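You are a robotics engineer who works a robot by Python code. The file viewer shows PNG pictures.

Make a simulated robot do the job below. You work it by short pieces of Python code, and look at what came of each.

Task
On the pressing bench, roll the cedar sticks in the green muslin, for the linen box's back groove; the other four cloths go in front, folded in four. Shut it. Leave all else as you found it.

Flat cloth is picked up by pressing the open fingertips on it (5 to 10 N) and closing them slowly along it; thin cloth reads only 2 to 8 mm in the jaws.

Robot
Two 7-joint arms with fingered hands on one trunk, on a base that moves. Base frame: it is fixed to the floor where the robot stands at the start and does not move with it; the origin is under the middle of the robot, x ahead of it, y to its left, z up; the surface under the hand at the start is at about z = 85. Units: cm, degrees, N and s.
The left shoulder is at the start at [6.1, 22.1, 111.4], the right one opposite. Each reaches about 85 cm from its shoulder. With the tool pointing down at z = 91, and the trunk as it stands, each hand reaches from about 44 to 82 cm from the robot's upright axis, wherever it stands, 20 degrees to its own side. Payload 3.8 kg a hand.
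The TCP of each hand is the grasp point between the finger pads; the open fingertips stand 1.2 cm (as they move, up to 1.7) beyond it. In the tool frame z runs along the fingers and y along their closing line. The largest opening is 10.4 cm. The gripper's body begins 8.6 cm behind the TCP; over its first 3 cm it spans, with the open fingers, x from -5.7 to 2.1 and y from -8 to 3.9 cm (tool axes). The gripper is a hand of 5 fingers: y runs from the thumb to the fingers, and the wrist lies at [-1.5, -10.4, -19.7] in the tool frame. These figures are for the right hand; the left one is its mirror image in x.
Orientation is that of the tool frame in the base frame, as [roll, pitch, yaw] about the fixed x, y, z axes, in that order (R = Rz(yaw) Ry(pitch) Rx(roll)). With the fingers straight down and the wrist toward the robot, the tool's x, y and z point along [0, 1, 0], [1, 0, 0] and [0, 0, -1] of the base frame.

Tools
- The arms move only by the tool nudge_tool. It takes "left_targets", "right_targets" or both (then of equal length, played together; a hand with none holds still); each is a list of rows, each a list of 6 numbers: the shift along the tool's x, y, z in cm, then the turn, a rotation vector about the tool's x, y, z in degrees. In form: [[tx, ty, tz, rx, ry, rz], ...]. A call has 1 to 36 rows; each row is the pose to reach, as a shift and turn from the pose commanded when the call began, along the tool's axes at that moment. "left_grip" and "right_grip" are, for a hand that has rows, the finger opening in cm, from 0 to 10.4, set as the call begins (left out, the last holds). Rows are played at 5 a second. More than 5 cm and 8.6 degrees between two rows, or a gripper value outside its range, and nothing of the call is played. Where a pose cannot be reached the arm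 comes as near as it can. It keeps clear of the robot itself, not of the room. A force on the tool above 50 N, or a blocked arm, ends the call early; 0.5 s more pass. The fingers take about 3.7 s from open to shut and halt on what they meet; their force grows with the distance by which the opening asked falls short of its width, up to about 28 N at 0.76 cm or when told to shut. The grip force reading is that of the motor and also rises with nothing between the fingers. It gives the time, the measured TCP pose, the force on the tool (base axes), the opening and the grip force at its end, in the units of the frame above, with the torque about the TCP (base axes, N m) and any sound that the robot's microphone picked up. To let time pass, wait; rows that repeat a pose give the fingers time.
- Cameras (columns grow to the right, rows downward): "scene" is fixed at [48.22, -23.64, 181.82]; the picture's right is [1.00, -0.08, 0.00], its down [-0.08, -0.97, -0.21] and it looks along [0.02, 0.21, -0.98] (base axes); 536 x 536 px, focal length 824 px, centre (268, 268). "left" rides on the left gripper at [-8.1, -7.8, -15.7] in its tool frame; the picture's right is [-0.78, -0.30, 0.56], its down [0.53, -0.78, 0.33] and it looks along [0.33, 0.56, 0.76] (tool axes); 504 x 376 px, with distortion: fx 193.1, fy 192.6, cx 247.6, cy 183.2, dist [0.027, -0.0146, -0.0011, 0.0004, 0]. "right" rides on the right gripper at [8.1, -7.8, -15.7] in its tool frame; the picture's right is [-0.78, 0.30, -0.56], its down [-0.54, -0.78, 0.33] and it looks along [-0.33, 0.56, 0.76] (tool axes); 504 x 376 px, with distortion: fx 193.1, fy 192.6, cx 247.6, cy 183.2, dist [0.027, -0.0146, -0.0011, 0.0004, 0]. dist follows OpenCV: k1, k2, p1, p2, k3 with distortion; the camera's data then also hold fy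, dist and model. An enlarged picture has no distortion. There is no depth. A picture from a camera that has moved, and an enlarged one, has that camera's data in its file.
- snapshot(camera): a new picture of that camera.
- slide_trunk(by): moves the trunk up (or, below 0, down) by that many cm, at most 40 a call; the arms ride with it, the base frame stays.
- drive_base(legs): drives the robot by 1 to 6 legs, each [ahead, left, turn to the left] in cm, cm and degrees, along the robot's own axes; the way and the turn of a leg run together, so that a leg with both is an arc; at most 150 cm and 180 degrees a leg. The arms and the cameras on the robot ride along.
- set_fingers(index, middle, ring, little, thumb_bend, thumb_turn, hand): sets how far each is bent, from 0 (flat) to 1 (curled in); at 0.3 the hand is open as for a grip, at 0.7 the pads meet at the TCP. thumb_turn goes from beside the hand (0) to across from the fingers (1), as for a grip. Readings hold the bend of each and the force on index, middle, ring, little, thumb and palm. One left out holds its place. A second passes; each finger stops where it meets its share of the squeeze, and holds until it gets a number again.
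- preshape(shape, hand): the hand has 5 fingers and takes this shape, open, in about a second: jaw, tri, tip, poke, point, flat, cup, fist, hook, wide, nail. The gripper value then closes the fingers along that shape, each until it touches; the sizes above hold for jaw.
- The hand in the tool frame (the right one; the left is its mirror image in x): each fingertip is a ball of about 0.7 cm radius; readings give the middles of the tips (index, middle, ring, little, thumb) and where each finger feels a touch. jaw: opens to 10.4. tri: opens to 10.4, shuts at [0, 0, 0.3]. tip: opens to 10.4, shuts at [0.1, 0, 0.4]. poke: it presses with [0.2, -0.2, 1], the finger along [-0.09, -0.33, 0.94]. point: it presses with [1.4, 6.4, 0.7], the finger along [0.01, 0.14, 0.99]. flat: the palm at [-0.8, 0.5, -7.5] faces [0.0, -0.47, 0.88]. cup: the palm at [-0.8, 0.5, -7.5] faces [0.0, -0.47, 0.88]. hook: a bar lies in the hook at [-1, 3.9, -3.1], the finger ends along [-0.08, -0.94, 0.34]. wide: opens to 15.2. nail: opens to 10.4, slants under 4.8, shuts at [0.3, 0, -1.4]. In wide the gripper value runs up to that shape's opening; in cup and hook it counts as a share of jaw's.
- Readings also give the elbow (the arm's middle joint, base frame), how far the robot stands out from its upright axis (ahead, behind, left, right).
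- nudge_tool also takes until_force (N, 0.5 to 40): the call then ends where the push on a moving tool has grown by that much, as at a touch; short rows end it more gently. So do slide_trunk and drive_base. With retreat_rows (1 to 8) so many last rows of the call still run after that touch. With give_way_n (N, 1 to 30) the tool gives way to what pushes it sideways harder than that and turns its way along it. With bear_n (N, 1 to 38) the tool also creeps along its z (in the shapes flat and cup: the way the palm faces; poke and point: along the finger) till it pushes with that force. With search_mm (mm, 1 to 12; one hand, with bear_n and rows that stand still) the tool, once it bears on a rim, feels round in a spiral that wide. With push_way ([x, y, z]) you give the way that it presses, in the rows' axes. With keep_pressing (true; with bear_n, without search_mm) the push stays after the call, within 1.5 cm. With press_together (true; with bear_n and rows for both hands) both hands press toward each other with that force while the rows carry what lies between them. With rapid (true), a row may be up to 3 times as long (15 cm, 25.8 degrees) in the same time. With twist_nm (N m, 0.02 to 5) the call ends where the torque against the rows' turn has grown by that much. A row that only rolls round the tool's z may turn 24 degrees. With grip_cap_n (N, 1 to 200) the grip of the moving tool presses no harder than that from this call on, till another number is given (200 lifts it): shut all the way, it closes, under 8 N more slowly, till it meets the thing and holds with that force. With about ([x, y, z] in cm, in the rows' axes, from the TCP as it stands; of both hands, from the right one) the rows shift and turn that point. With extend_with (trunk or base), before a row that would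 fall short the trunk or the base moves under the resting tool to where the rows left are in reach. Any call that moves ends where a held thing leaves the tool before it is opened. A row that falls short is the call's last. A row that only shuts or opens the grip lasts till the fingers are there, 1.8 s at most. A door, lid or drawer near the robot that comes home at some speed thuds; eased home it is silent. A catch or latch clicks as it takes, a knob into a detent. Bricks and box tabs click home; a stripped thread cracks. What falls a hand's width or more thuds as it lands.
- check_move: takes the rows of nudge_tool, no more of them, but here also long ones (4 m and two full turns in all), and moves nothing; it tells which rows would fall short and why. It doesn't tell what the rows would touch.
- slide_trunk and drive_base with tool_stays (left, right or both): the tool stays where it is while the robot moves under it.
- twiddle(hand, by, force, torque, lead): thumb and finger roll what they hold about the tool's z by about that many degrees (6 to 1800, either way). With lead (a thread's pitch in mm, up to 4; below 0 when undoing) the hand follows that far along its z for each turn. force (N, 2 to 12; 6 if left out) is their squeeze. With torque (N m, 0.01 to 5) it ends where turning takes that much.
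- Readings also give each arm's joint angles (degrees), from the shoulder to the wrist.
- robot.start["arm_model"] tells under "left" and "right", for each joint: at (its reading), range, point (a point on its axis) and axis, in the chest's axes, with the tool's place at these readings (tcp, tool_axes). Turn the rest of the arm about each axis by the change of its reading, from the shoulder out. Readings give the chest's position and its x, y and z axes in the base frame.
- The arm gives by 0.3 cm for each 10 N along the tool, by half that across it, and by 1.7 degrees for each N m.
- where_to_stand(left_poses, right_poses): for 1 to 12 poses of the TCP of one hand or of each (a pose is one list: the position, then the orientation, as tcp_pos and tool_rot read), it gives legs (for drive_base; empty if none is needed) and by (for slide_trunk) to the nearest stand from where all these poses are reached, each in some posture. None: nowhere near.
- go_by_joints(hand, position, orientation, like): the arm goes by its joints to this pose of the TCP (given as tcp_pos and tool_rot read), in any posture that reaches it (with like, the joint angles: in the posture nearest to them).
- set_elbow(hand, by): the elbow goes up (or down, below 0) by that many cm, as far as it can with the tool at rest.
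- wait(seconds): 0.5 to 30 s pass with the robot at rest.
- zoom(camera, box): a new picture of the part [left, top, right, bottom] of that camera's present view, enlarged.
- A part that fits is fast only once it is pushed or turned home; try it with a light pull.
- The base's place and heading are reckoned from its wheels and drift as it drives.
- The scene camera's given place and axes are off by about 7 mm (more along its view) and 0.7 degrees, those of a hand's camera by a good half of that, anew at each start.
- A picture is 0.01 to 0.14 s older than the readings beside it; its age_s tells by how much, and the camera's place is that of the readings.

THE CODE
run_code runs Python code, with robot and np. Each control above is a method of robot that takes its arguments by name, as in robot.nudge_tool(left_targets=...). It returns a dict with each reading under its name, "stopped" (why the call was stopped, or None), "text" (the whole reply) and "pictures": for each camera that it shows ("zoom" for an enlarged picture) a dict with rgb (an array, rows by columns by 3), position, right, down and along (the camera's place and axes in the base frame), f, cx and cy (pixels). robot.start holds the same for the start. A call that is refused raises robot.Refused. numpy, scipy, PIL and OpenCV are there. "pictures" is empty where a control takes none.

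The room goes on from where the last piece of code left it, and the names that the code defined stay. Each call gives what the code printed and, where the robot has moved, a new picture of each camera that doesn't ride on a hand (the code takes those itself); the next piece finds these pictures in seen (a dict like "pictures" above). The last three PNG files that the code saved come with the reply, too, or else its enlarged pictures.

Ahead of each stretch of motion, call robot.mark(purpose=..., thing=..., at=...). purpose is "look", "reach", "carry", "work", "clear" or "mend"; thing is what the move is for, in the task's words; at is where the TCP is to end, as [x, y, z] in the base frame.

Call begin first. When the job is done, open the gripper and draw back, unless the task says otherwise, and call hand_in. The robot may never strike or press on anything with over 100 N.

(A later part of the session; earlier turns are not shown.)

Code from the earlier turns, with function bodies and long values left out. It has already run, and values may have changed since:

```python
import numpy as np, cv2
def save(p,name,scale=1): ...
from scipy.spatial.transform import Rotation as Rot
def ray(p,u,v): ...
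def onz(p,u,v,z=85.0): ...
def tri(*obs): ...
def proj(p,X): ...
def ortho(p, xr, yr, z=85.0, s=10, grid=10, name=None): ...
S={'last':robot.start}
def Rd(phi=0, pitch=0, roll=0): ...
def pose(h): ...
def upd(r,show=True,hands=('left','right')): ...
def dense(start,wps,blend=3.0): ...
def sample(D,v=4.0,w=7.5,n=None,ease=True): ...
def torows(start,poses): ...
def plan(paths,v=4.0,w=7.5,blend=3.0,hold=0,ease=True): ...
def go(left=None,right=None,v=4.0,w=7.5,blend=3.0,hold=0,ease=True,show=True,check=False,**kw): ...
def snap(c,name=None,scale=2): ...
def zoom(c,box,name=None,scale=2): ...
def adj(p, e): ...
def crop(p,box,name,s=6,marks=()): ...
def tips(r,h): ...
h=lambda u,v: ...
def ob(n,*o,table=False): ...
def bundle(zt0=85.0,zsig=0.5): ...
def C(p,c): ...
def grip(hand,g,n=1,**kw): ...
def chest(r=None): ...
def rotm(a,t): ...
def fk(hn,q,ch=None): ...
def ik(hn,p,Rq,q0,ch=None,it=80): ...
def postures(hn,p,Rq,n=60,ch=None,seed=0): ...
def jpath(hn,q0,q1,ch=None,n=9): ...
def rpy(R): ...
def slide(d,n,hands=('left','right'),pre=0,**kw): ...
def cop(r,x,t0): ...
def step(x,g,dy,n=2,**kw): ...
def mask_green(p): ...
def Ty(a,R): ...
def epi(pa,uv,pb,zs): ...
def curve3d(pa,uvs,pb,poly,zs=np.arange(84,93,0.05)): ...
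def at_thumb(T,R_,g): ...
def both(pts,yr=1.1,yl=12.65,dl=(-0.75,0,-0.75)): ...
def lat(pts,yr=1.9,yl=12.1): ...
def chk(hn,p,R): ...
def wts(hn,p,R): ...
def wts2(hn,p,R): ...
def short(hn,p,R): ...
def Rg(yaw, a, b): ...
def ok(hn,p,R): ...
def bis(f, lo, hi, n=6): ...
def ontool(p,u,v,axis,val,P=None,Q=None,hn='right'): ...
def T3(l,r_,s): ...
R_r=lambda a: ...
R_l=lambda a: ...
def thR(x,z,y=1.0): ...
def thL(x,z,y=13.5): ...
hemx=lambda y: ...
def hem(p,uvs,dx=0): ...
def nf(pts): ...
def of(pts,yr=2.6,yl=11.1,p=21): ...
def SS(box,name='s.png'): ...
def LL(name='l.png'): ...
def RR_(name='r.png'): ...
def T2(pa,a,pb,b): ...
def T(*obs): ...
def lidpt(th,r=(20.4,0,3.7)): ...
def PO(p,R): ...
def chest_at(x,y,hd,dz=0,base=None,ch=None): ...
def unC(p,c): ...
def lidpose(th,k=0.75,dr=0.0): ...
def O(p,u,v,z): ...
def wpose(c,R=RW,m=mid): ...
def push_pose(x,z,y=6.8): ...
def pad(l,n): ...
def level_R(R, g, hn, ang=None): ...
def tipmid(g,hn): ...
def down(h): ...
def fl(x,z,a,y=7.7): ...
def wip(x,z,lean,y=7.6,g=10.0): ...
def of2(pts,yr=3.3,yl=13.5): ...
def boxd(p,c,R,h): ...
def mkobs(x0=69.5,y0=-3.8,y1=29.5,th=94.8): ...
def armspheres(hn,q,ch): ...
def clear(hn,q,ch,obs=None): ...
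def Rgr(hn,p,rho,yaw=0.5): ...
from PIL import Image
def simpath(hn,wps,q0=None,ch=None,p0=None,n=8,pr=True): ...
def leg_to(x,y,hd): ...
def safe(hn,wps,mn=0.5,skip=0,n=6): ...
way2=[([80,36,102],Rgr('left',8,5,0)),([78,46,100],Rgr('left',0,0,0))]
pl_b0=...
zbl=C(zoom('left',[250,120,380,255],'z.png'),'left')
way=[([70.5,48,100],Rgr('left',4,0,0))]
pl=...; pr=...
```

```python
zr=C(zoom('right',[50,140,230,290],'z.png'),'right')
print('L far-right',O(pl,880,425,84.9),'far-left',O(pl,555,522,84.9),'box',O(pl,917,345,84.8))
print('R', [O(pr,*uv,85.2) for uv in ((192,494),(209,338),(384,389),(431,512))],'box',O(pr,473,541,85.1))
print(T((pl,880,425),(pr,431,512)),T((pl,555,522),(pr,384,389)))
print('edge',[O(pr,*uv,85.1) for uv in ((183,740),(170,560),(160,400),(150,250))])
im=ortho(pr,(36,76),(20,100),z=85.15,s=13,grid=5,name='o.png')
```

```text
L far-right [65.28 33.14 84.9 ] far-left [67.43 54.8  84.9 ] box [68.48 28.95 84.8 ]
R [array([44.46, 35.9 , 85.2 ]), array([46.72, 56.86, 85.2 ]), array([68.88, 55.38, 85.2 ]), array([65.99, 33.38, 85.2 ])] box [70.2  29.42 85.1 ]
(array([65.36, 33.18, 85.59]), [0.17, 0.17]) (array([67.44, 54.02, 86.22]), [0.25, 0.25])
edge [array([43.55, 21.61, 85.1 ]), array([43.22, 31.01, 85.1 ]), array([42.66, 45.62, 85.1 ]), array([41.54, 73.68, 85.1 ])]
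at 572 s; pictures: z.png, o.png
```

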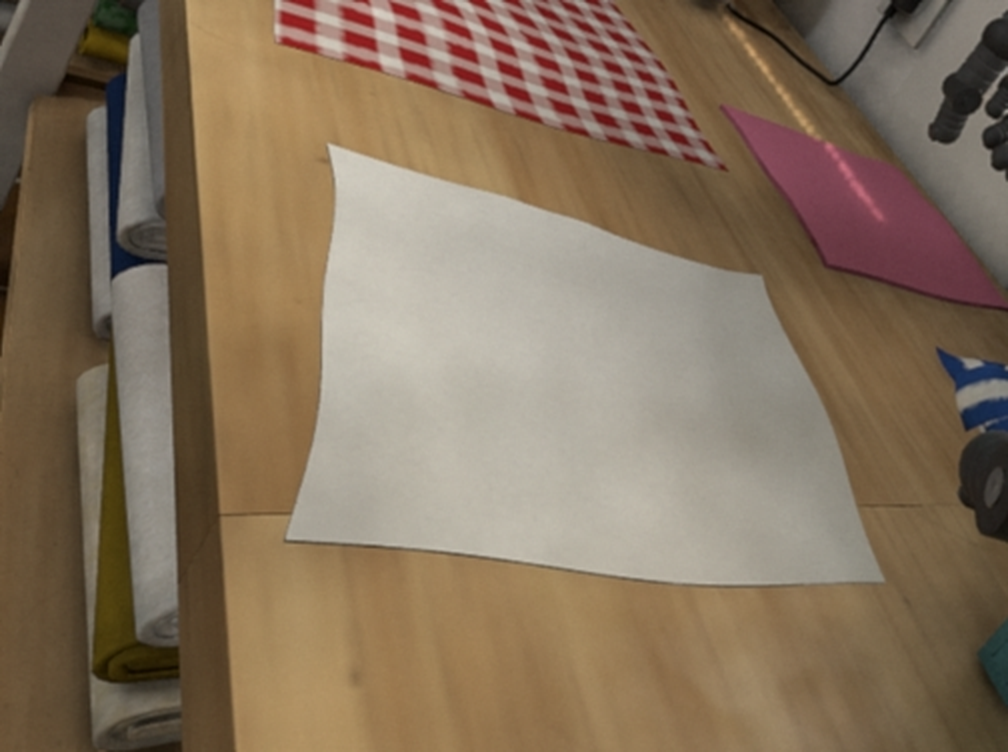

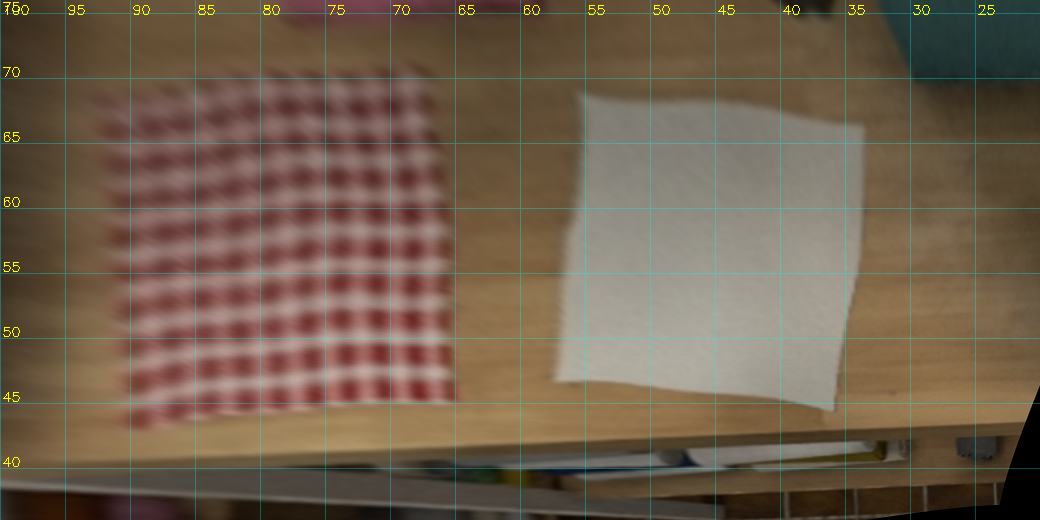

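```python
BF={'right':[42.64,46,2.2,85.15],'left':[41.95,46,2.2,84.8]}
def bw(h,u,v,z=0):
    x,y,a,z0=BF[h]; a=np.radians(a); return np.array([x+u*np.cos(a)-v*np.sin(a),y+u*np.sin(a)+v*np.cos(a),z0+z])
def wb(h,P):
    x,y,a,z0=BF[h]; a=np.radians(a); d=np.array(P)-[x,y,z0]; return np.round(np.array([d[...,0]*np.cos(a)+d[...,1]*np.sin(a),-d[...,0]*np.sin(a)+d[...,1]*np.cos(a),d[...,2]]).T,2)
def bR(h,R): return Rot.from_euler('z',BF[h][2],degrees=True)*R
def OR(h,a=0,yaw=20): return bR(h,Ty(a,Rd(yaw if h=='right' else -yaw,61)))
def th(h,u,v,z,R,g=4.4): return (at_thumb(bw(h,u,v,z),R,g),R)
for dz in (-7,-12):
  ch=chest_at(2.46,45.94,4.1,dz); print('dz',dz)
  for h,s in (('right',-1),('left',1)):
    P,R=pose(h); print(h)
    q=simpath(h,[th(h,8,7.5*s,3,OR(h,-15)),th(h,2.2,7.5*s,0.8,OR(h,-15)),th(h,-4,7.5*s,-3,OR(h)),(bw(h,4,7.5*s,7),OR(h,-25)),(bw(h,10,7.5*s,9),OR(h,-55)),(bw(h,17.5,7.5*s,2),OR(h,-85))],ch=ch,p0=(P+[0,0,dz],R))
```

```text
dz -7
right
[52.7 39.3 90.5] [-12.  -3.  -5. 120.  33. -27. -31.] 0.0 [ 1. 26. 90.] (5.2, 'flange', 'bench')
[46.9 39.1 88.3] [-24.   1.  -7. 126.  36. -19. -33.] 0.01 [-5. 23. 92.] (5.4, 'flange', 'bench')
[40.  38.8 84.9] [-31.  26. -22. 118.  40.  25. -31.] 0.0 [-6. 11. 96.] (10.0, 'flange', 'bench')
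[46.9 38.7 92.2] [-20. -15.  -2. 134.  24. -46. -30.] 0.0 [-3. 31. 92.] (9.7, 'flange', 'bench')
[52.9 38.9 94.2] [ 16. -20.   5. 118.   3. -90. -11.] 0.0 [15. 35. 93.] (14.9, 'flange', 'bench')
[60.4 39.2 87.2] [ 46. -13.  14.  66.   1. -96.  -2.] 0.0 [ 27.  31. 101.] (5.2, 'wrist', 'lid')
left
[51.5 53.5 90.2] [  78.   46. -118.  117.  -39.  -60.  123.] 0.0 [ 23.  89. 112.] (5.1, 'flange', 'bench')
[45.7 53.2 88. ] [  73.   48. -121.  123.  -45.  -68.  122.] 0.01 [ 21.  89. 111.] (6.4, 'flange', 'bench')
[38.8 53.  84.6] [  60.   42. -128.  116.  -70.  -87.  124.] 0.0 [ 20.  87. 105.] (11.7, 'flange', 'bench')
[45.7 53.6 91.8] [  82.   53. -118.  132.  -25.  -61.  115.] 0.0 [ 20.  91. 114.] (10.2, 'flange', 'bench')
[51.7 53.9 93.8] [ 105.   46. -118.  115.   43.  -39.   91.] 0.0 [ 24.  89. 123.] (14.6, 'flange', 'bench')
[59.1 54.2 86.8] [  92.   22. -113.   63.  111.  -48.   32.] 0.0 [ 30.  79. 118.] (9.4, 'flange', 'bench')
dz -12
right
[52.7 39.3 90.5] [ -9.  -2.  -6. 126.  23. -34. -19.] 0.0 [ 3. 25. 85.] (5.2, 'flange', 'bench')
[46.9 39.1 88.3] [-23.   1.  -8. 133.  25. -27. -21.] 0.01 [-4. 24. 87.] (5.4, 'flange', 'bench')
[40.  38.8 84.9] [-37.  20. -16. 128.  29.  14. -25.] 0.0 [-9. 14. 91.] (10.0, 'flange', 'bench')
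[46.9 38.7 92.2] [-15. -10.  -5. 140.  17. -53. -17.] 0.0 [-0. 29. 86.] (9.7, 'flange', 'bench')
[52.9 38.9 94.2] [ 23. -14.   2. 119.   6. -97.  -2.] 0.0 [18. 32. 89.] (14.9, 'fore', 'bench')
[60.4 39.2 87.2] [  49.  -10.    9.   70.    6. -102.    3.] 0.0 [28. 30. 96.] (5.1, 'wrist', 'lid')
left
[51.5 53.5 90.2] [  84.   50. -116.  124.  -31.  -59.  118.] 0.0 [ 22.  90. 110.] (5.1, 'flange', 'bench')
[45.7 53.2 88. ] [  79.   51. -120.  131.  -38.  -67.  118.] 0.01 [ 21.  91. 108.] (6.4, 'flange', 'bench')
[38.8 53.  84.6] [  65.   46. -129.  126.  -67.  -86.  119.] 0.0 [ 20.  89. 103.] (11.7, 'flange', 'bench')
[45.7 53.6 91.8] [  89.   56. -116.  138.  -15.  -60.  110.] 0.0 [ 20.  92. 112.] (10.2, 'flange', 'bench')
[51.7 53.9 93.8] [ 109.   47. -114.  117.   53.  -42.   83.] 0.0 [ 23.  89. 119.] (14.6, 'flange', 'bench')
[59.1 54.2 86.8] [  96.   25. -109.   66.  109.  -53.   35.] 0.0 [ 30.  80. 115.] (9.4, 'flange', 'bench')
at 572 s; pictures: none, as the robot has not moved
```

```python
robot.mark(purpose='reach',thing='white cloth',at=list(map(float,th('right',7,-7.9,0.8,OR('right',-15))[0])))
upd(robot.slide_trunk(by=-7),False)
upd(robot.preshape(shape='jaw',hand='right'),False)
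pth=dict(left=[(bw('left',18,6,9),OR('left',-45)),th('left',9.2,7.2,2.6,OR('left',-15))],right=[th('right',6,-13,6,OR('right',-15,30)),th('right',7,-7.7,2.6,OR('right',-15))])
r=go(**pth,check=True)
if 'short' not in r['text']:
    r=go(**pth,left_grip=4.4,right_grip=4.4,blend=5)
    print(r['left_joint angles'],r['right_joint angles'])
    pl=LL(); pr=RR_()
```

```text
9 rows: every row is in reach
left fingertips at the last pose, as now bent (base frame): [[54.8, 52.1, 91.7], [55.3, 53.7, 91.6], [55.6, 55.4, 91.8], [55.2, 57.2, 92.5], [50.8, 53.5, 87.3]]
right fingertips at the last pose, as now bent (base frame): [[55.6, 40.9, 94.3], [56.2, 39.3, 94.0], [56.5, 37.7, 94.1], [55.6, 35.5, 94.8], [47.9, 38.0, 85.8]]
t 576.9 stopped: None
  left [52.66 53.16 89.72] [133.   5.  73.] F [ 0.  -0.4  0.1] gap 4.4 gf 0.2 ff [0.1, 0.0, 0.0, 0.0, 0.0, 0.0]
  right [51.73 39.11 90.13] [133.   -5.3 111.5] F [-0.1  0.4  0.4] gap 4.31 gf 0.0 ff [0.1, 0.1, 0.0, 0.1, 0.0, 0.0]
  >> left joints allow a turn about the tool's z of: [310.0, -70.0]
  >> right joints allow a turn about the tool's z of: [0.0, -300.0]
[12.4, 35.4, -42.5, 117.8, -36.7, -30.8, 72.0] [-14.1, -0.2, -6.2, 124.3, 30.9, -24.4, -26.8]
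at 577 s; pictures: scene, l.png, r.png
```

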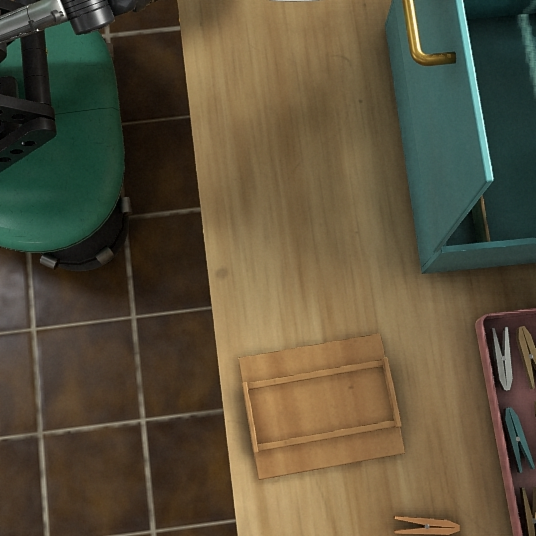

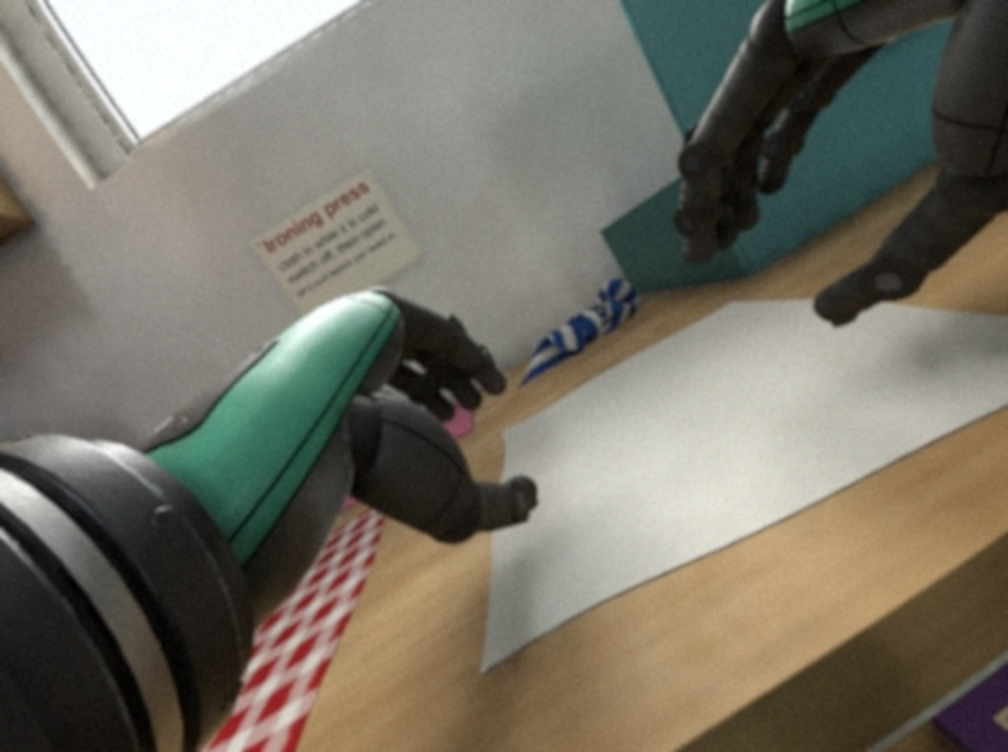

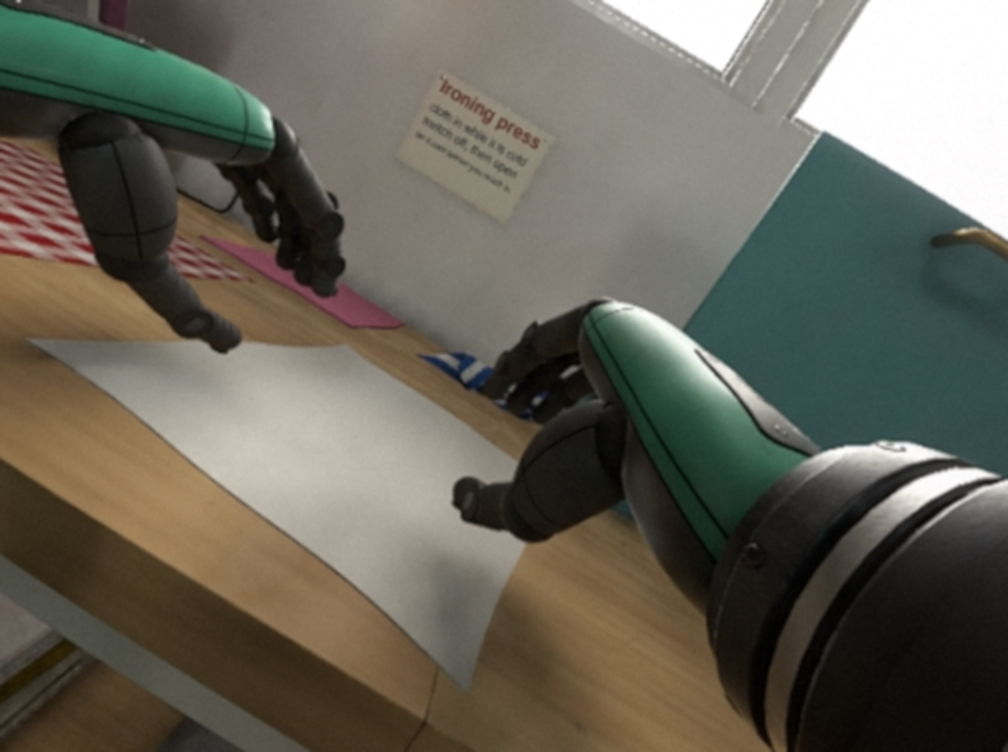

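```python
robot.mark(purpose='work',thing='white cloth',at=list(map(float,th('right',2.2,-7.7,0.8,OR('right',-15))[0])))
def press(hands,n=5,f=4.0,d=0.0):
    a={h+'_targets':[[0]*6]*n for h in hands}
    return upd(robot.nudge_tool(**a,bear_n=f,push_way=down(hands[0])),True,hands)
r=slide([0,0,-2.4],6,until_force=2.5)
for h in ('left','right'): print(h,wb(h,tips(S['last'],h)[4]),S['last'].get(h+'_touch'))
for z in (84.8,85.15):
    print(z,'L corner',wb('left',O(pl,482,673,z)),'edge',wb('left',O(pl,670,750,z-.1)),wb('left',O(pl,1005,540,z-.1)))
    print(z,'R corner',wb('right',O(pr,470,689,z)),'edge',wb('right',O(pr,5,465,z-.1)),wb('right',O(pr,425,718,z-.1)),'Lcorner',wb('right',O(pr,28,340,z)))
```

```text
t 578.6 stopped: stopped in row 6 (left hand): the force on the tool changed by as much as was asked; the commanded pose now lies on the row's line, as far along as the tool got
  left [52.59 53.18 88.12] [133.1   5.   73. ] F [ 0.7 -0.3  1.8] gap 4.37 gf 0.0 ff [0.1, 0.0, 0.1, 0.1, 0.0, 0.0]
  right [51.69 39.04 88.46] [133.   -5.3 111.4] F [0.  0.6 0.3] gap 4.31 gf 0.1 ff [0.0, 0.0, 0.0, 0.0, 0.1, 0.0]
  >> left joints allow a turn about the tool's z of: [310.0, -60.0]
  >> right joints allow a turn about the tool's z of: [0.0, -50.0]
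  >> stopped in row 6 (left hand): the force on the tool changed by as much as was asked; the commanded pose now lies on the row's line, as far along as the tool got
   torque left [0.02, 0.06, 0.04] None
   torque right [-0.05, 0.01, -0.07] None
left [9.13 7.18 1.08] [None, [1.54, 3.48, 1.02], None, None, None]
right [ 6.99 -7.67  0.94] [[0.84, 0.84, 1.15], None, None, None, None]
84.8 L corner [ 4.61 11.09  0.  ] edge [-0.03  6.37 -0.1 ] [-0.08 -2.75 -0.1 ]
84.8 R corner [  1.67 -10.57  -0.35] edge [-0.18  4.95 -0.45] [ 0.14 -9.34 -0.45] Lcorner [ 4.49 11.19 -0.35]
85.15 L corner [ 4.21 10.91  0.35] edge [-0.27  6.32  0.25] [-0.32 -2.49  0.25]
85.15 R corner [  1.32 -10.43   0.  ] edge [-0.47  4.63 -0.1 ] [-0.15 -9.23 -0.1 ] Lcorner [ 4.05 10.67  0.  ]
at 579 s; pictures: scene
```

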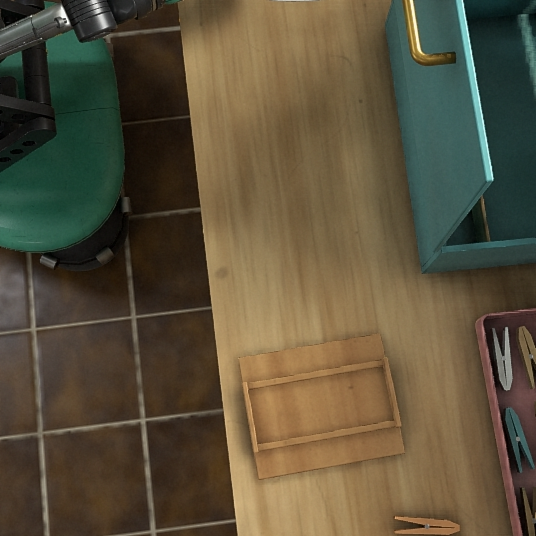

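```python
def pw(h):
    d=np.array(down(h)); d[0]=0; return list(map(float,d/np.linalg.norm(d)))
RLd=OR('left',-27); RRd=OR('right',-27)
r=go(left=[th('left',9.13,7.2,0.9,RLd)],right=[th('right',7.0,-7.7,0.7,RRd)],hold=2,w=6,bear_n=5,push_way=pw('left'))
for h in ('left','right'): print(h,wb(h,tips(S['last'],h)[4]))
r=slide({'left':bw('left',-7.2,0.2)-bw('left',0,0),'right':bw('right',-4.5,-0.2)-bw('right',0,0)},10,pre=1,bear_n=5,push_way=pw('left'))
for h in ('left','right'): print(h,wb(h,tips(S['last'],h)[4]))
pl=LL(); pr=RR_()
```

```text
t 580.3 stopped: None
  left [53.06 53.18 87.73] [144.5   8.6  74.1] F [ 2.  -0.4  5.4] gap 4.26 gf 0.1 ff [0.0, 0.1, 0.0, 0.1, 0.0, 0.0]
  right [52.05 39.04 87.66] [144.5  -8.8 110.1] F [0.8 1.2 6.2] gap 4.2 gf 0.1 ff [0.1, 0.0, 0.1, 0.0, 0.1, 0.0]
  >> left joints allow a turn about the tool's z of: [320.0, -90.0]
  >> right joints allow a turn about the tool's z of: [0.0, -300.0]
left [9.25 7.22 1.05]
right [ 7.09 -7.54  0.76]
t 583.0 stopped: None
  left [45.9  53.13 87.92] [144.5   8.7  74.3] F [ 1.8 -1.6  5. ] gap 4.48 gf 0.1 ff [0.0, 0.0, 0.0, 0.0, 0.0, 0.0]
  right [47.62 38.71 87.89] [144.6  -8.7 110.1] F [0.7 2.  4.3] gap 4.45 gf 0.1 ff [0.0, 0.0, 0.0, 0.1, 0.1, 0.1]
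  >> left joints allow a turn about the tool's z of: [320.0, -80.0]
  >> right joints allow a turn about the tool's z of: [0.0, -300.0]
   torque left [0.02, 0.12, 0.04] None
   torque right [-0.05, 0.07, -0.1] None
left [1.87 7.47 1.13]
right [ 2.3  -7.91  0.67]
at 583 s; pictures: scene, l.png, r.png
```

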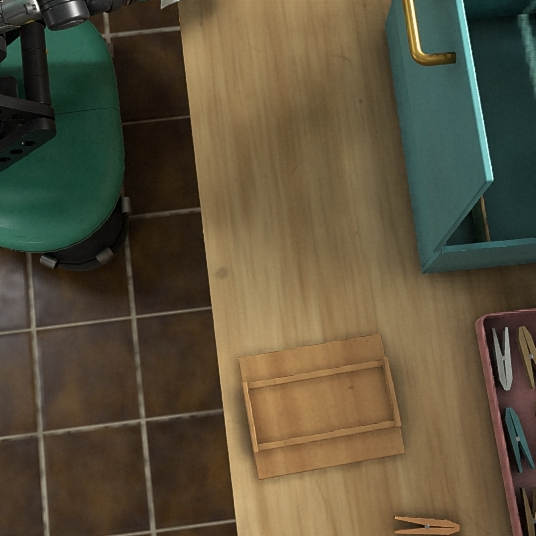

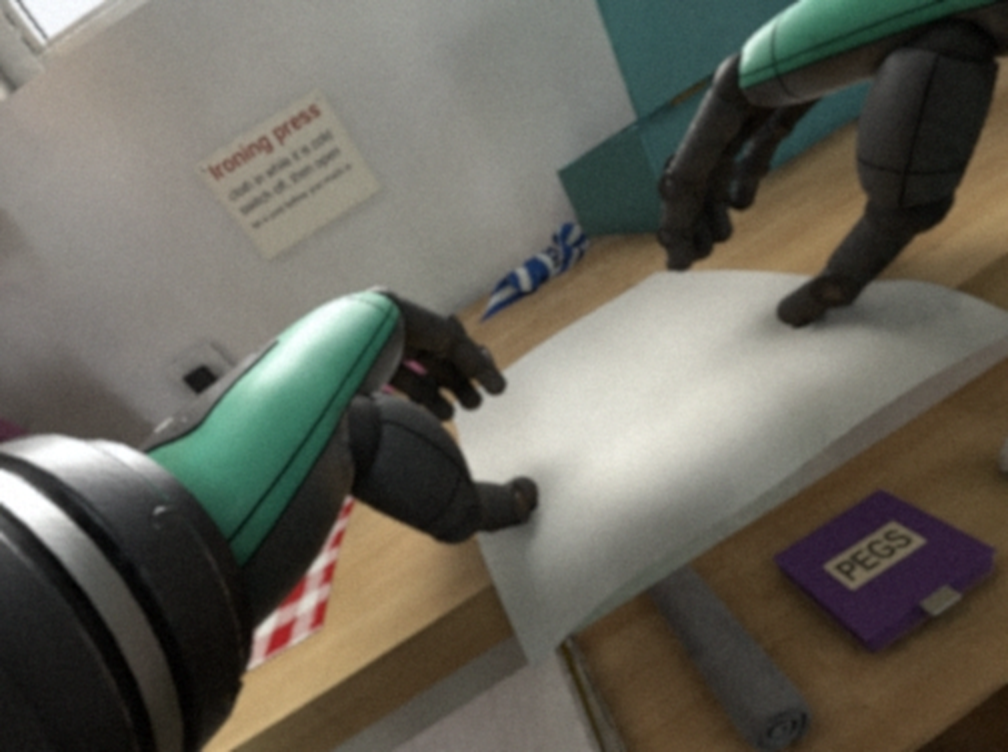

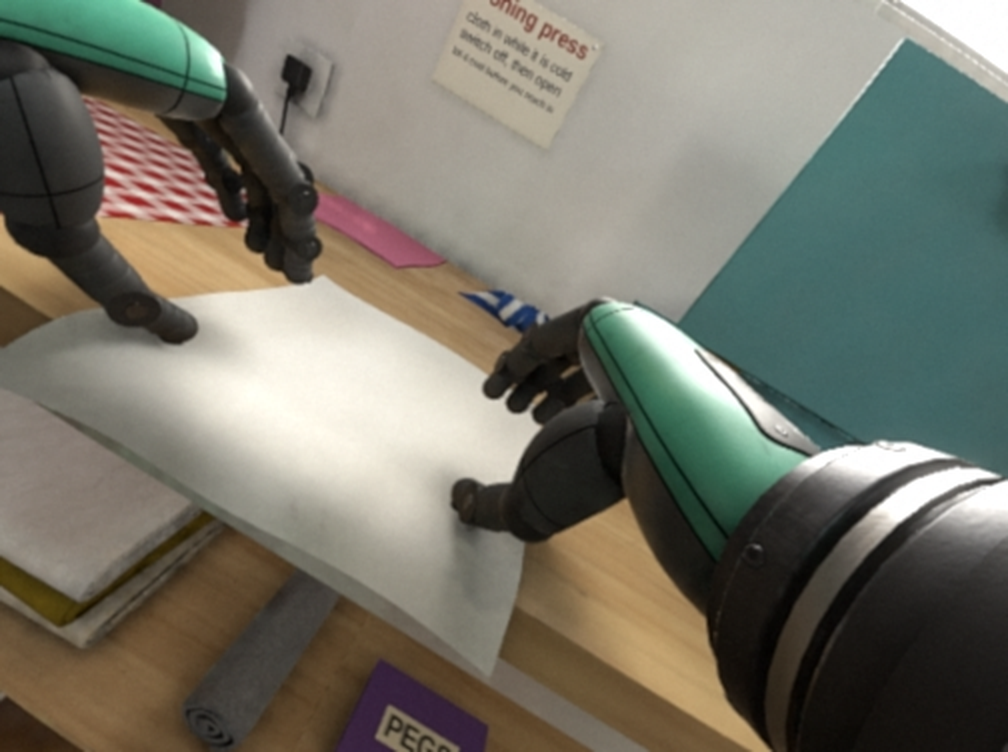

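```python
for z in (0,-0.7,-1.4,-2.1):
    print(z,'Lc',wb('left',O(pl,533,667,84.8+z)),'Rc',wb('right',O(pr,488,678,84.95+z)),'mid L',wb('left',O(pl,800,465,84.8+z)),'mid R',wb('right',O(pr,200,495,84.95+z)))
print('far-right in L',wb('left',O(pl,665,271,84.9)),'far-left in R',wb('right',O(pr,323,277,85.0)))
print('edge L',wb('left',O(pl,490,588,84.8)),wb('left',O(pl,280,690,84.8)),'edge R',wb('right',O(pr,520,593,84.9)),wb('right',O(pr,700,690,84.9)))
```

```text
0 Lc [-4.03  9.42  0.  ] Rc [ -3.31 -11.1   -0.2 ] mid L [-2.92 -1.8   0.  ] mid R [-3.3   0.13 -0.2 ]
-0.7 Lc [-3.55  9.64 -0.7 ] Rc [ -2.82 -11.39  -0.9 ] mid L [-2.38 -2.2  -0.7 ] mid R [-2.8   0.46 -0.9 ]
-1.4 Lc [-3.07  9.87 -1.4 ] Rc [ -2.33 -11.67  -1.6 ] mid L [-1.84 -2.6  -1.4 ] mid R [-2.32  0.79 -1.6 ]
-2.1 Lc [-2.59 10.09 -2.1 ] Rc [ -1.84 -11.96  -2.3 ] mid L [-1.31 -3.   -2.1 ] mid R [-1.83  1.12 -2.3 ]
far-right in L [ 19.19 -11.83   0.1 ] far-left in R [17.67 10.48 -0.15]
edge L [-0.44 10.3   0.  ] [ 0.86 20.8   0.  ] edge R [  0.46 -11.79  -0.25] [  1.29 -20.92  -0.25]
at 583 s; pictures: none, as the robot has not moved
```

```python
def under(h,v,e,du=1.3,R=None,out=5.2,low=-2.9,g=4.4):
    R=R or OR(h)
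    return [th(h,e-out,v,1.0,R,g),th(h,e-out,v,low,R,g),th(h,e-1.1,v,low+0.1,R,g),th(h,e-du,v,0.1,R,g)]
wl=[th('left',1.0,7.3,2.4,OR('left',-22))]+under('left',6.9,-0.25,1.8,out=5.6)
wr=[th('right',1.4,-8.1,2.1,OR('right',-22))]+under('right',-8.7,0.25,1.15,out=5.6)
robot.mark(purpose='reach',thing='white cloth',at=list(map(float,wr[-1][0])))
r=go(left=wl,right=wr,check=True)
if 'short' not in r['text']:
    r=go(left=wl,right=wr,v=1.8,blend=1.2)
    for h in ('left','right'): print(h,wb(h,tips(S['last'],h)))
    pl=LL(); pr=RR_()
```

```text
8 rows: every row is in reach
left fingertips at the last pose, as now bent (base frame): [[42.2, 51.4, 89.9], [42.8, 53.0, 89.8], [43.0, 54.7, 90.1], [42.5, 56.5, 90.8], [39.6, 52.9, 84.7]]
right fingertips at the last pose, as now bent (base frame): [[44.6, 38.9, 90.2], [45.2, 37.3, 90.2], [45.6, 35.7, 90.4], [45.3, 33.9, 91.2], [42.0, 37.2, 85.0]]
t 586.4 stopped: None
  left [40.72 52.51 87.48] [119.    0.3  71.9] F [ 0.3 -0.3  0.1] gap 4.34 gf 0.1 ff [0.0, 0.1, 0.0, 0.0, 0.1, 0.1]
  right [43.01 37.65 87.74] [119.7  -0.2 112.2] F [-6.6  0.4 -2.6] gap 4.68 gf 0.1 ff [0.0, 0.1, 0.1, 0.0, 6.4, 0.0]
  >> left joints allow a turn about the tool's z of: [280.0, -60.0]
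  >> right joints allow a turn about the tool's z of: [30.0, -80.0]
left [[ 0.43  5.39  5.01]
 [ 1.09  6.96  5.01]
 [ 1.38  8.7   5.28]
 [ 0.95 10.53  5.97]
 [-2.06  6.95 -0.14]]
right [[  1.55  -7.14   4.89]
 [  2.1   -8.71   4.95]
 [  2.37 -10.37   5.1 ]
 [  1.99 -12.27   5.99]
 [ -1.31  -8.71  -0.55]]
at 586 s; pictures: scene, l.png, r.png
```

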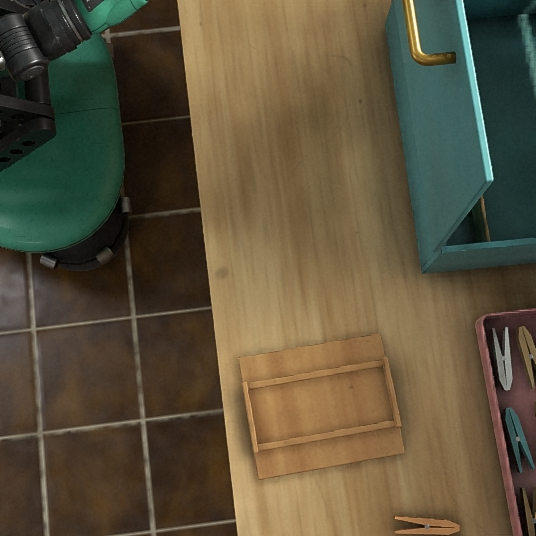

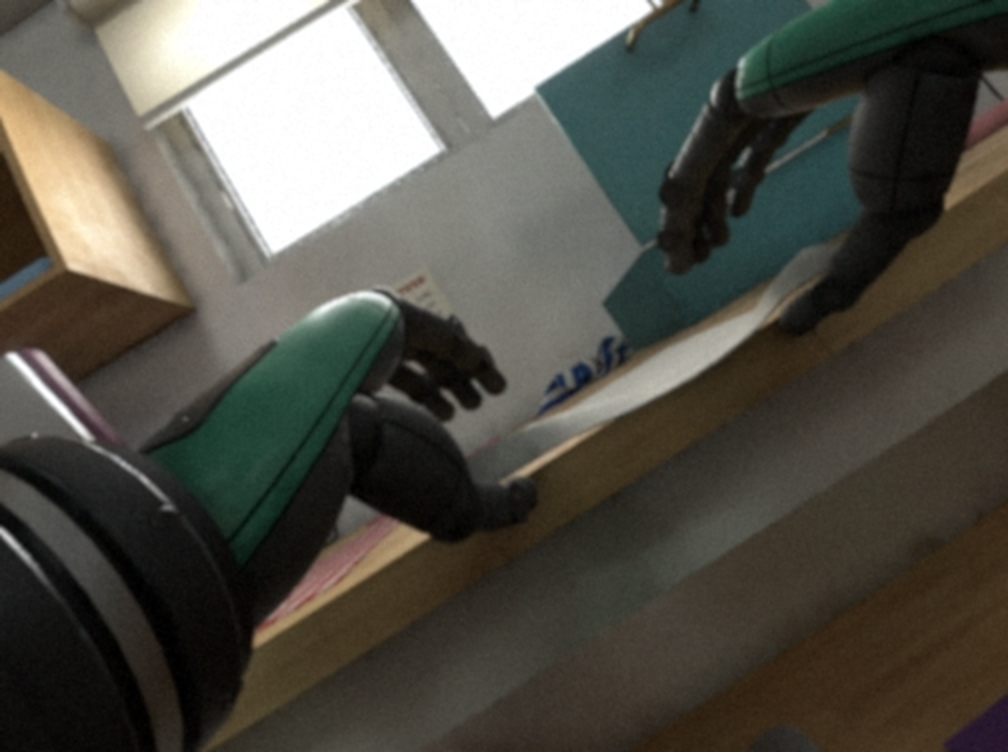

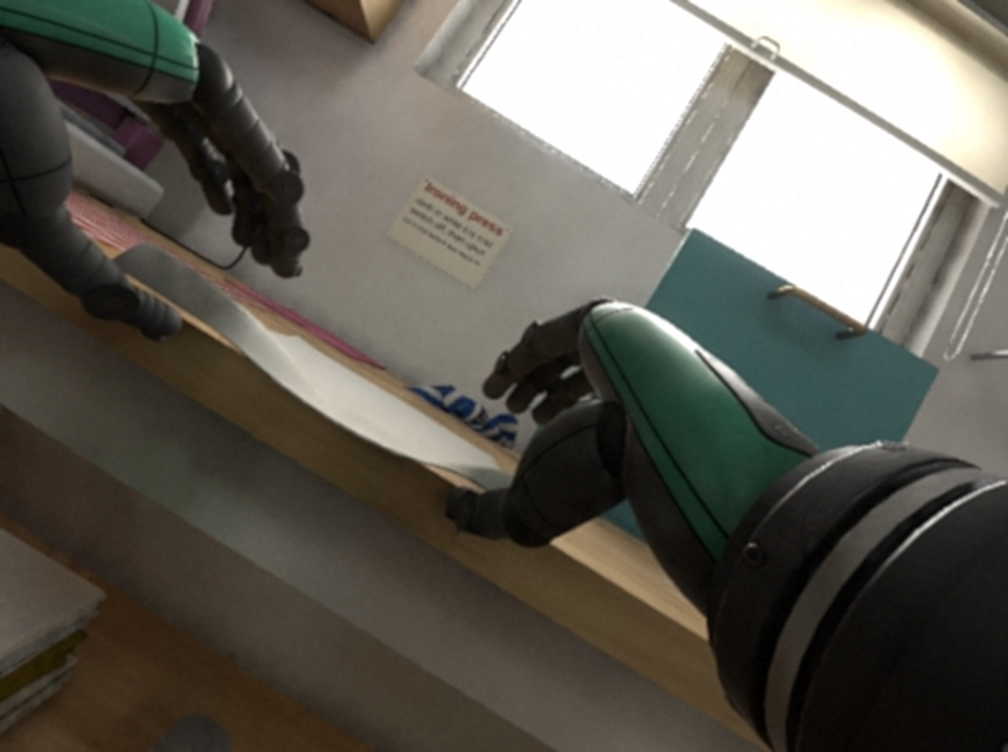

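```python
BF['right'][0]-=0.55; BF['right'][3]=84.9; BF['left'][0]-=0.2
def closeunder(spec,g=4.4,cap=7,n=10,cap2=14):
    # spec: hand->(thumb position world, R)
    kw={}
    for h,(Tp,R) in spec.items():
        P0,Q0=pose(h); t0=P0+Q0.apply([0,-(g/2+0.78),0.3]); rows=[]
        for i in range(1,n+1):
            gi=g*(1-i/n)+0.1*i/n; t=t0+(np.array(Tp)-t0)*min(1,i/3); rows.append((at_thumb(t,R,gi),R))
        kw[h+'_targets']=torows((P0,Q0),rows+[rows[-1]]*2); kw[h+'_grip']=0
    r=upd(robot.nudge_tool(**kw,grip_cap_n=cap),True,tuple(spec))
    return r
r=closeunder({'left':(bw('left',-1.7,6.95,0.15),OR('left')),'right':(bw('right',-1.25,-8.7,0.15),OR('right'))})
for h in ('left','right'): print(h,wb(h,tips(S['last'],h)))
pl=LL(); pr=RR_()
```

```text
t 588.9 stopped: None
  left [39.93 52.89 85.88] [119.   -0.2  72.4] F [ 0.8 -0.4  2. ] gap 0.0 gf 7.5 ff [0.1, 0.0, 0.0, 0.0, 0.1, 0.0]
  right [41.52 37.38 85.99] [118.5   0.3 112.7] F [0.1 0.6 0.8] gap 0.0 gf 6.8 ff [0.1, 0.0, 0.0, 0.1, 0.1, 0.0]
  >> left joints allow a turn about the tool's z of: [280.0, -60.0]
  >> right joints allow a turn about the tool's z of: [30.0, -80.0]
left [[-1.29  6.22  1.12]
 [-0.58  7.69  1.31]
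 [-0.56  9.52  1.15]
 [-1.12 11.25  1.82]
 [-1.75  7.18 -0.08]]
right [[ -0.65  -7.9    1.15]
 [ -0.    -9.4    1.08]
 [  0.12 -11.16   1.03]
 [ -0.28 -12.95   1.87]
 [ -1.02  -8.73   0.07]]
at 589 s; pictures: scene, l.png, r.png
```

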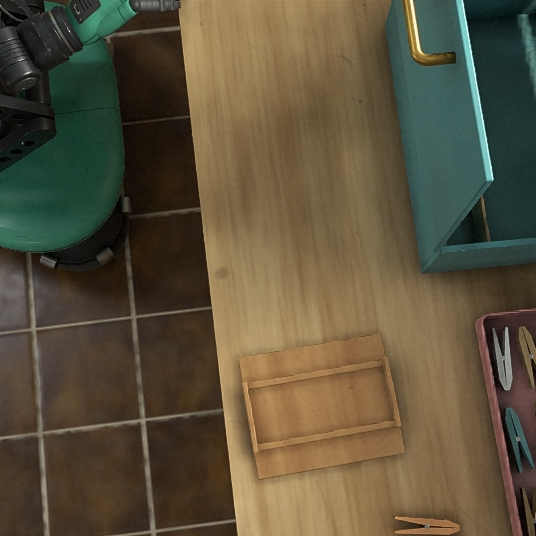

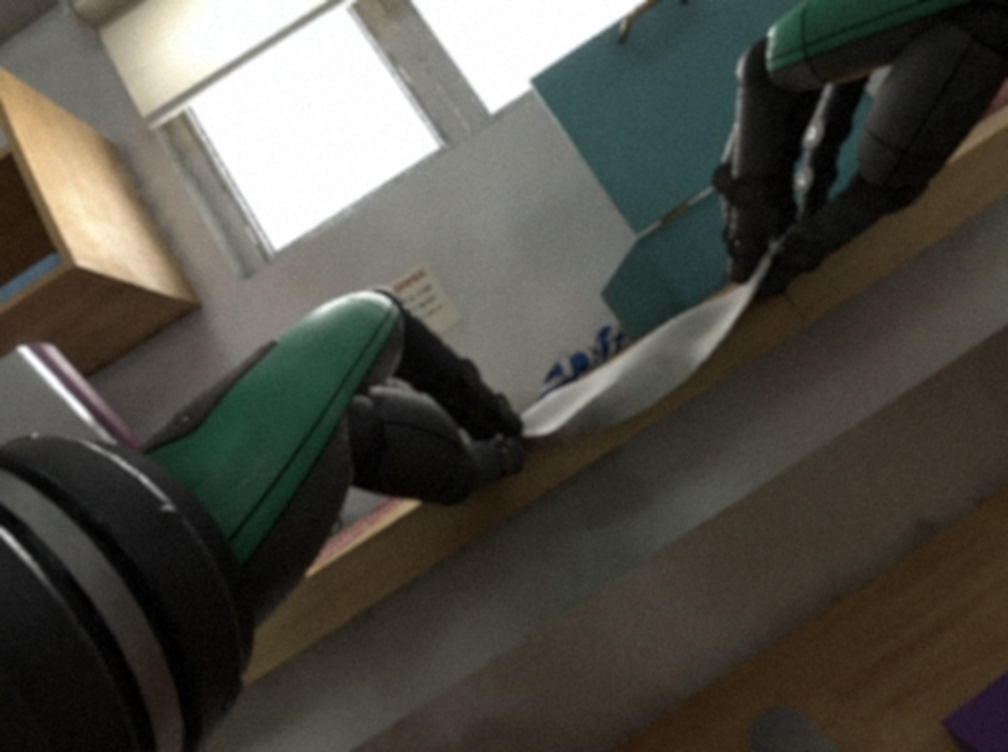

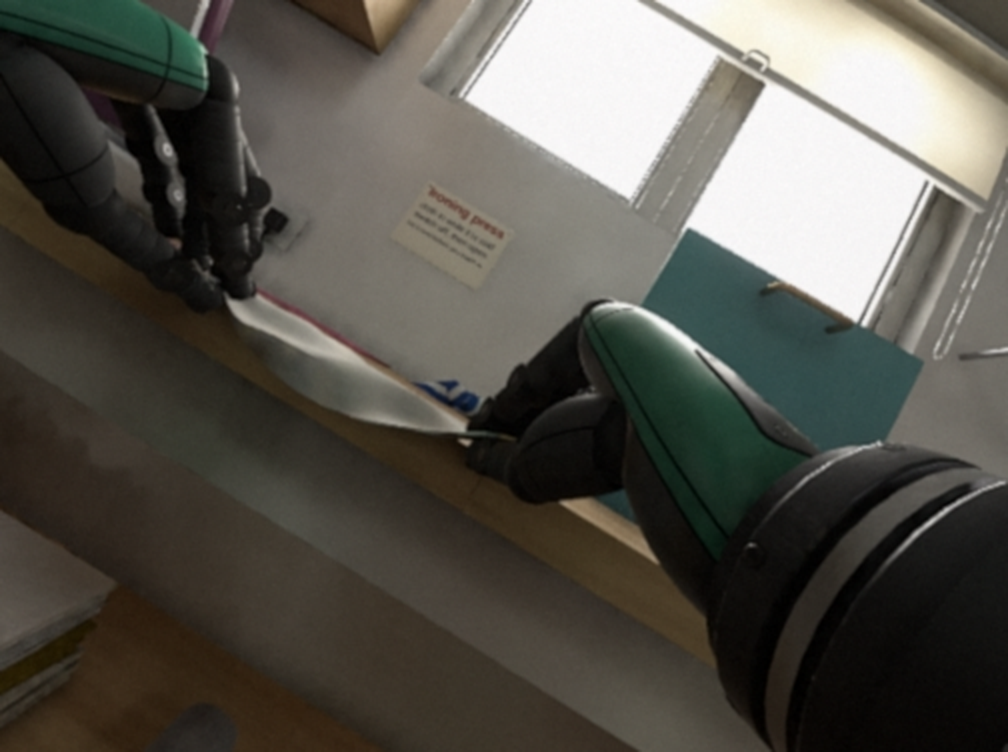

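```python
for h in ('left','right'): print(h,wb(h,pose(h)[0]))
def flipway(h,v,pts,yaw=20): return [(bw(h,u,v+dv,z),OR(h,a,yaw)) for u,z,a,dv in pts]
robot.mark(purpose='work',thing='white cloth',at=list(map(float,bw('right',17,-8.7,1.7))))
wl=flipway('left',6.95,[(0.0,4.5,-12,0.1),(3.5,7.2,-30,0.2),(8,8,-50,0.2),(12.3,6.2,-68,0.2),(14,4.5,-76,0.2)])
wr=flipway('right',-8.65,[(0.8,4.5,-12,-0.1),(4.3,7.2,-30,-0.15),(8.8,8,-50,-0.15),(13.2,6.2,-68,-0.15),(15,4.5,-76,-0.15)])
r=go(left=wl,right=wr,check=True)
if 'short' not in r['text']:
    r=go(left=wl,right=wr,v=2.2,w=6,blend=2,left_grip=0,right_grip=0,grip_cap_n=10)
    pl=LL(); pr=RR_()
```

```text
left [-1.55  6.95  1.08]
right [-0.9  -8.59  1.09]
12 rows: every row is in reach
left fingertips at the last pose, as now bent (base frame): [[55.6, 52.9, 89.1], [55.9, 54.4, 88.3], [55.6, 56.2, 88.3], [56.1, 57.9, 88.9], [54.2, 53.7, 89.1]]
right fingertips at the last pose, as now bent (base frame): [[57.4, 38.4, 89.2], [57.7, 36.8, 88.5], [57.7, 35.2, 88.4], [58.3, 33.3, 89.0], [56.3, 37.6, 89.3]]
t 592.3 stopped: None
  left [55.55 53.51 89.22] [-166.    19.6   86.9] F [ 0.2 -0.3  0. ] gap 0.0 gf 9.5 ff [0.0, 0.0, 0.1, 0.0, 0.0, 0.0]
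  right [57.42 37.64 89.42] [-165.7  -19.5   97.2] F [0.1 0.1 0. ] gap 0.0 gf 4.8 ff [0.1, 0.1, 0.0, 0.1, 0.1, 0.1]
  >> left joints allow a turn about the tool's z of: [100.0, -110.0]
  >> right joints allow a turn about the tool's z of: [120.0, -100.0]
at 593 s; pictures: scene, l.png, r.png
```

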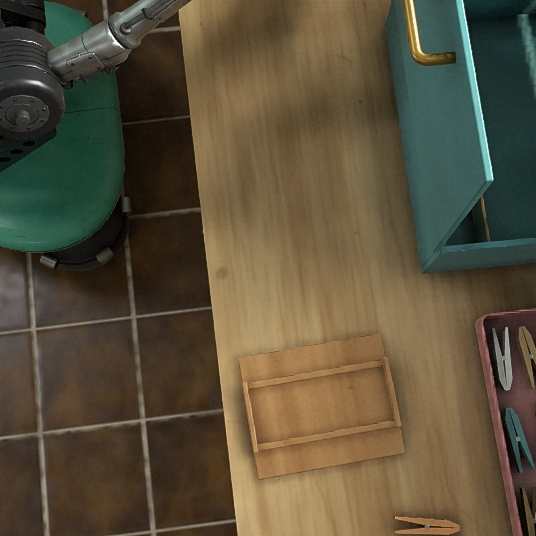

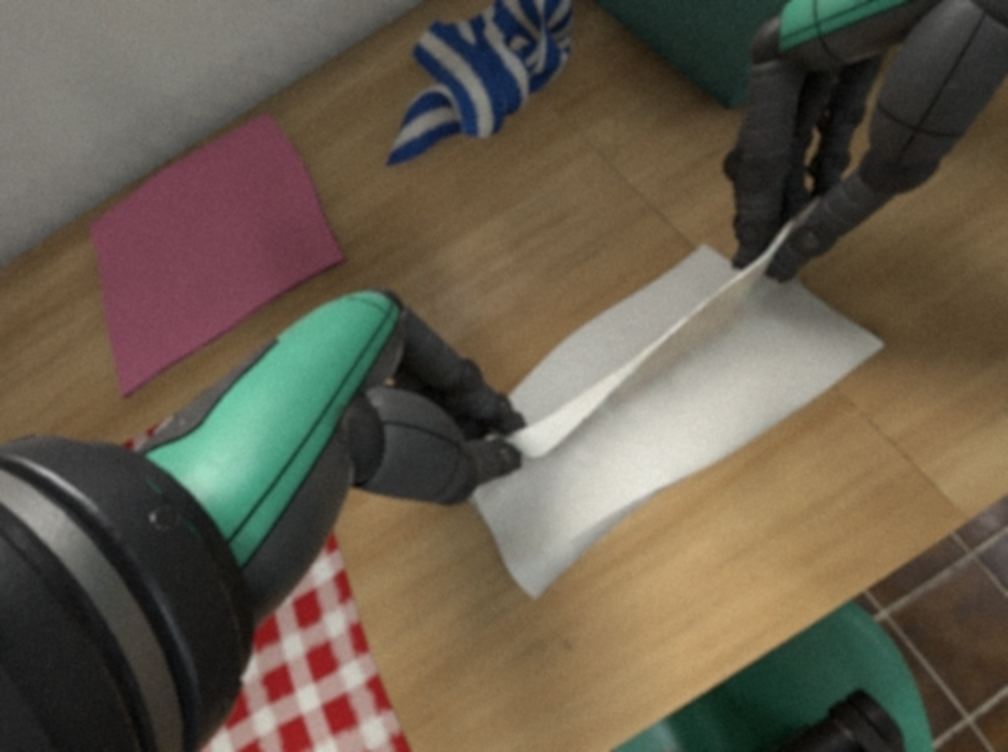

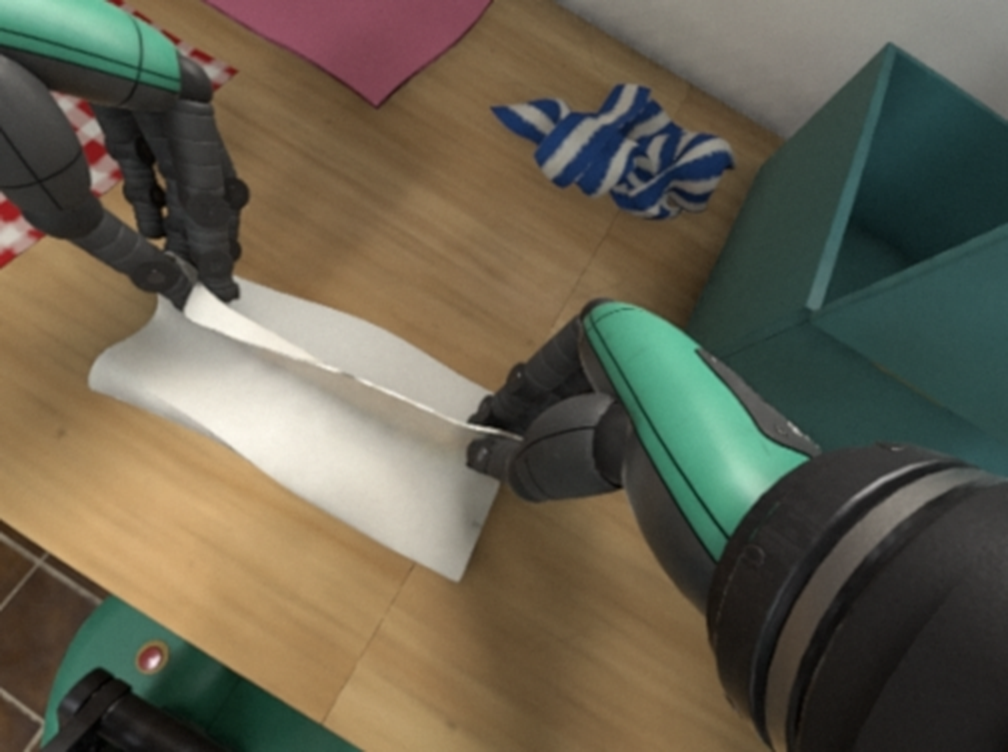

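```python
def bortho(p,h,ur,vr,z=0.1,s=30,grid=2,name='o.png'):
    us=np.arange(ur[1],ur[0],-1/s); vs=np.arange(vr[1],vr[0],-1/s); V,U=np.meshgrid(vs,us)
    x,y,a,z0=BF[h]; a=np.radians(a); P=np.stack([x+U*np.cos(a)-V*np.sin(a),y+U*np.sin(a)+V*np.cos(a),np.full_like(U,z0+z)],-1)
    u,v=proj(p,P); im=cv2.remap(np.ascontiguousarray(p['rgb']).astype(np.uint8),u.astype(np.float32),v.astype(np.float32),cv2.INTER_CUBIC); ov=im.copy()
    gu=np.arange(np.ceil(ur[0]/grid)*grid,ur[1]+.01,grid); gv=np.arange(np.ceil(vr[0]/grid)*grid,vr[1]+.01,grid)
    for x_ in gu: r_=int(round((ur[1]-x_)*s)); cv2.line(ov,(0,r_),(im.shape[1],r_),(0,200,255),1)
    for y_ in gv: c=int(round((vr[1]-y_)*s)); cv2.line(ov,(c,0),(c,im.shape[0]),(0,200,255),1)
    im=cv2.addWeighted(ov,0.35,im,0.65,0)
    for x_ in gu: cv2.putText(im,'%g'%x_,(2,int(round((ur[1]-x_)*s))-2),0,0.45,(255,255,0),1)
    for y_ in gv: cv2.putText(im,'%g'%y_,(int(round((vr[1]-y_)*s))+2,14),0,0.45,(255,255,0),1)
    if name: Image.fromarray(im).save(name)
    return im
def B(h,p,u,v,z=0.1): return wb(h,onz(p,u/2,v/2,BF[h][3]+z))
def two(ur,vr,z=0.1,s=28,name='o.png',a=None,b=None):
    A=bortho(a or pl,'left',ur,vr,z,s,name=None); B_=bortho(b or pr,'right',ur,vr,z,s,name=None); Image.fromarray(np.vstack([A,B_])).save(name)
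zl=C(zoom('left',[220,90,460,310],'z1.png'),'left'); zr=C(zoom('right',[30,100,280,300],'z2.png'),'right')
two((-1,23),(-16,16),a=zl,b=zr,s=24)
```

```text
at 593 s; pictures: z1.png, z2.png, o.png
```

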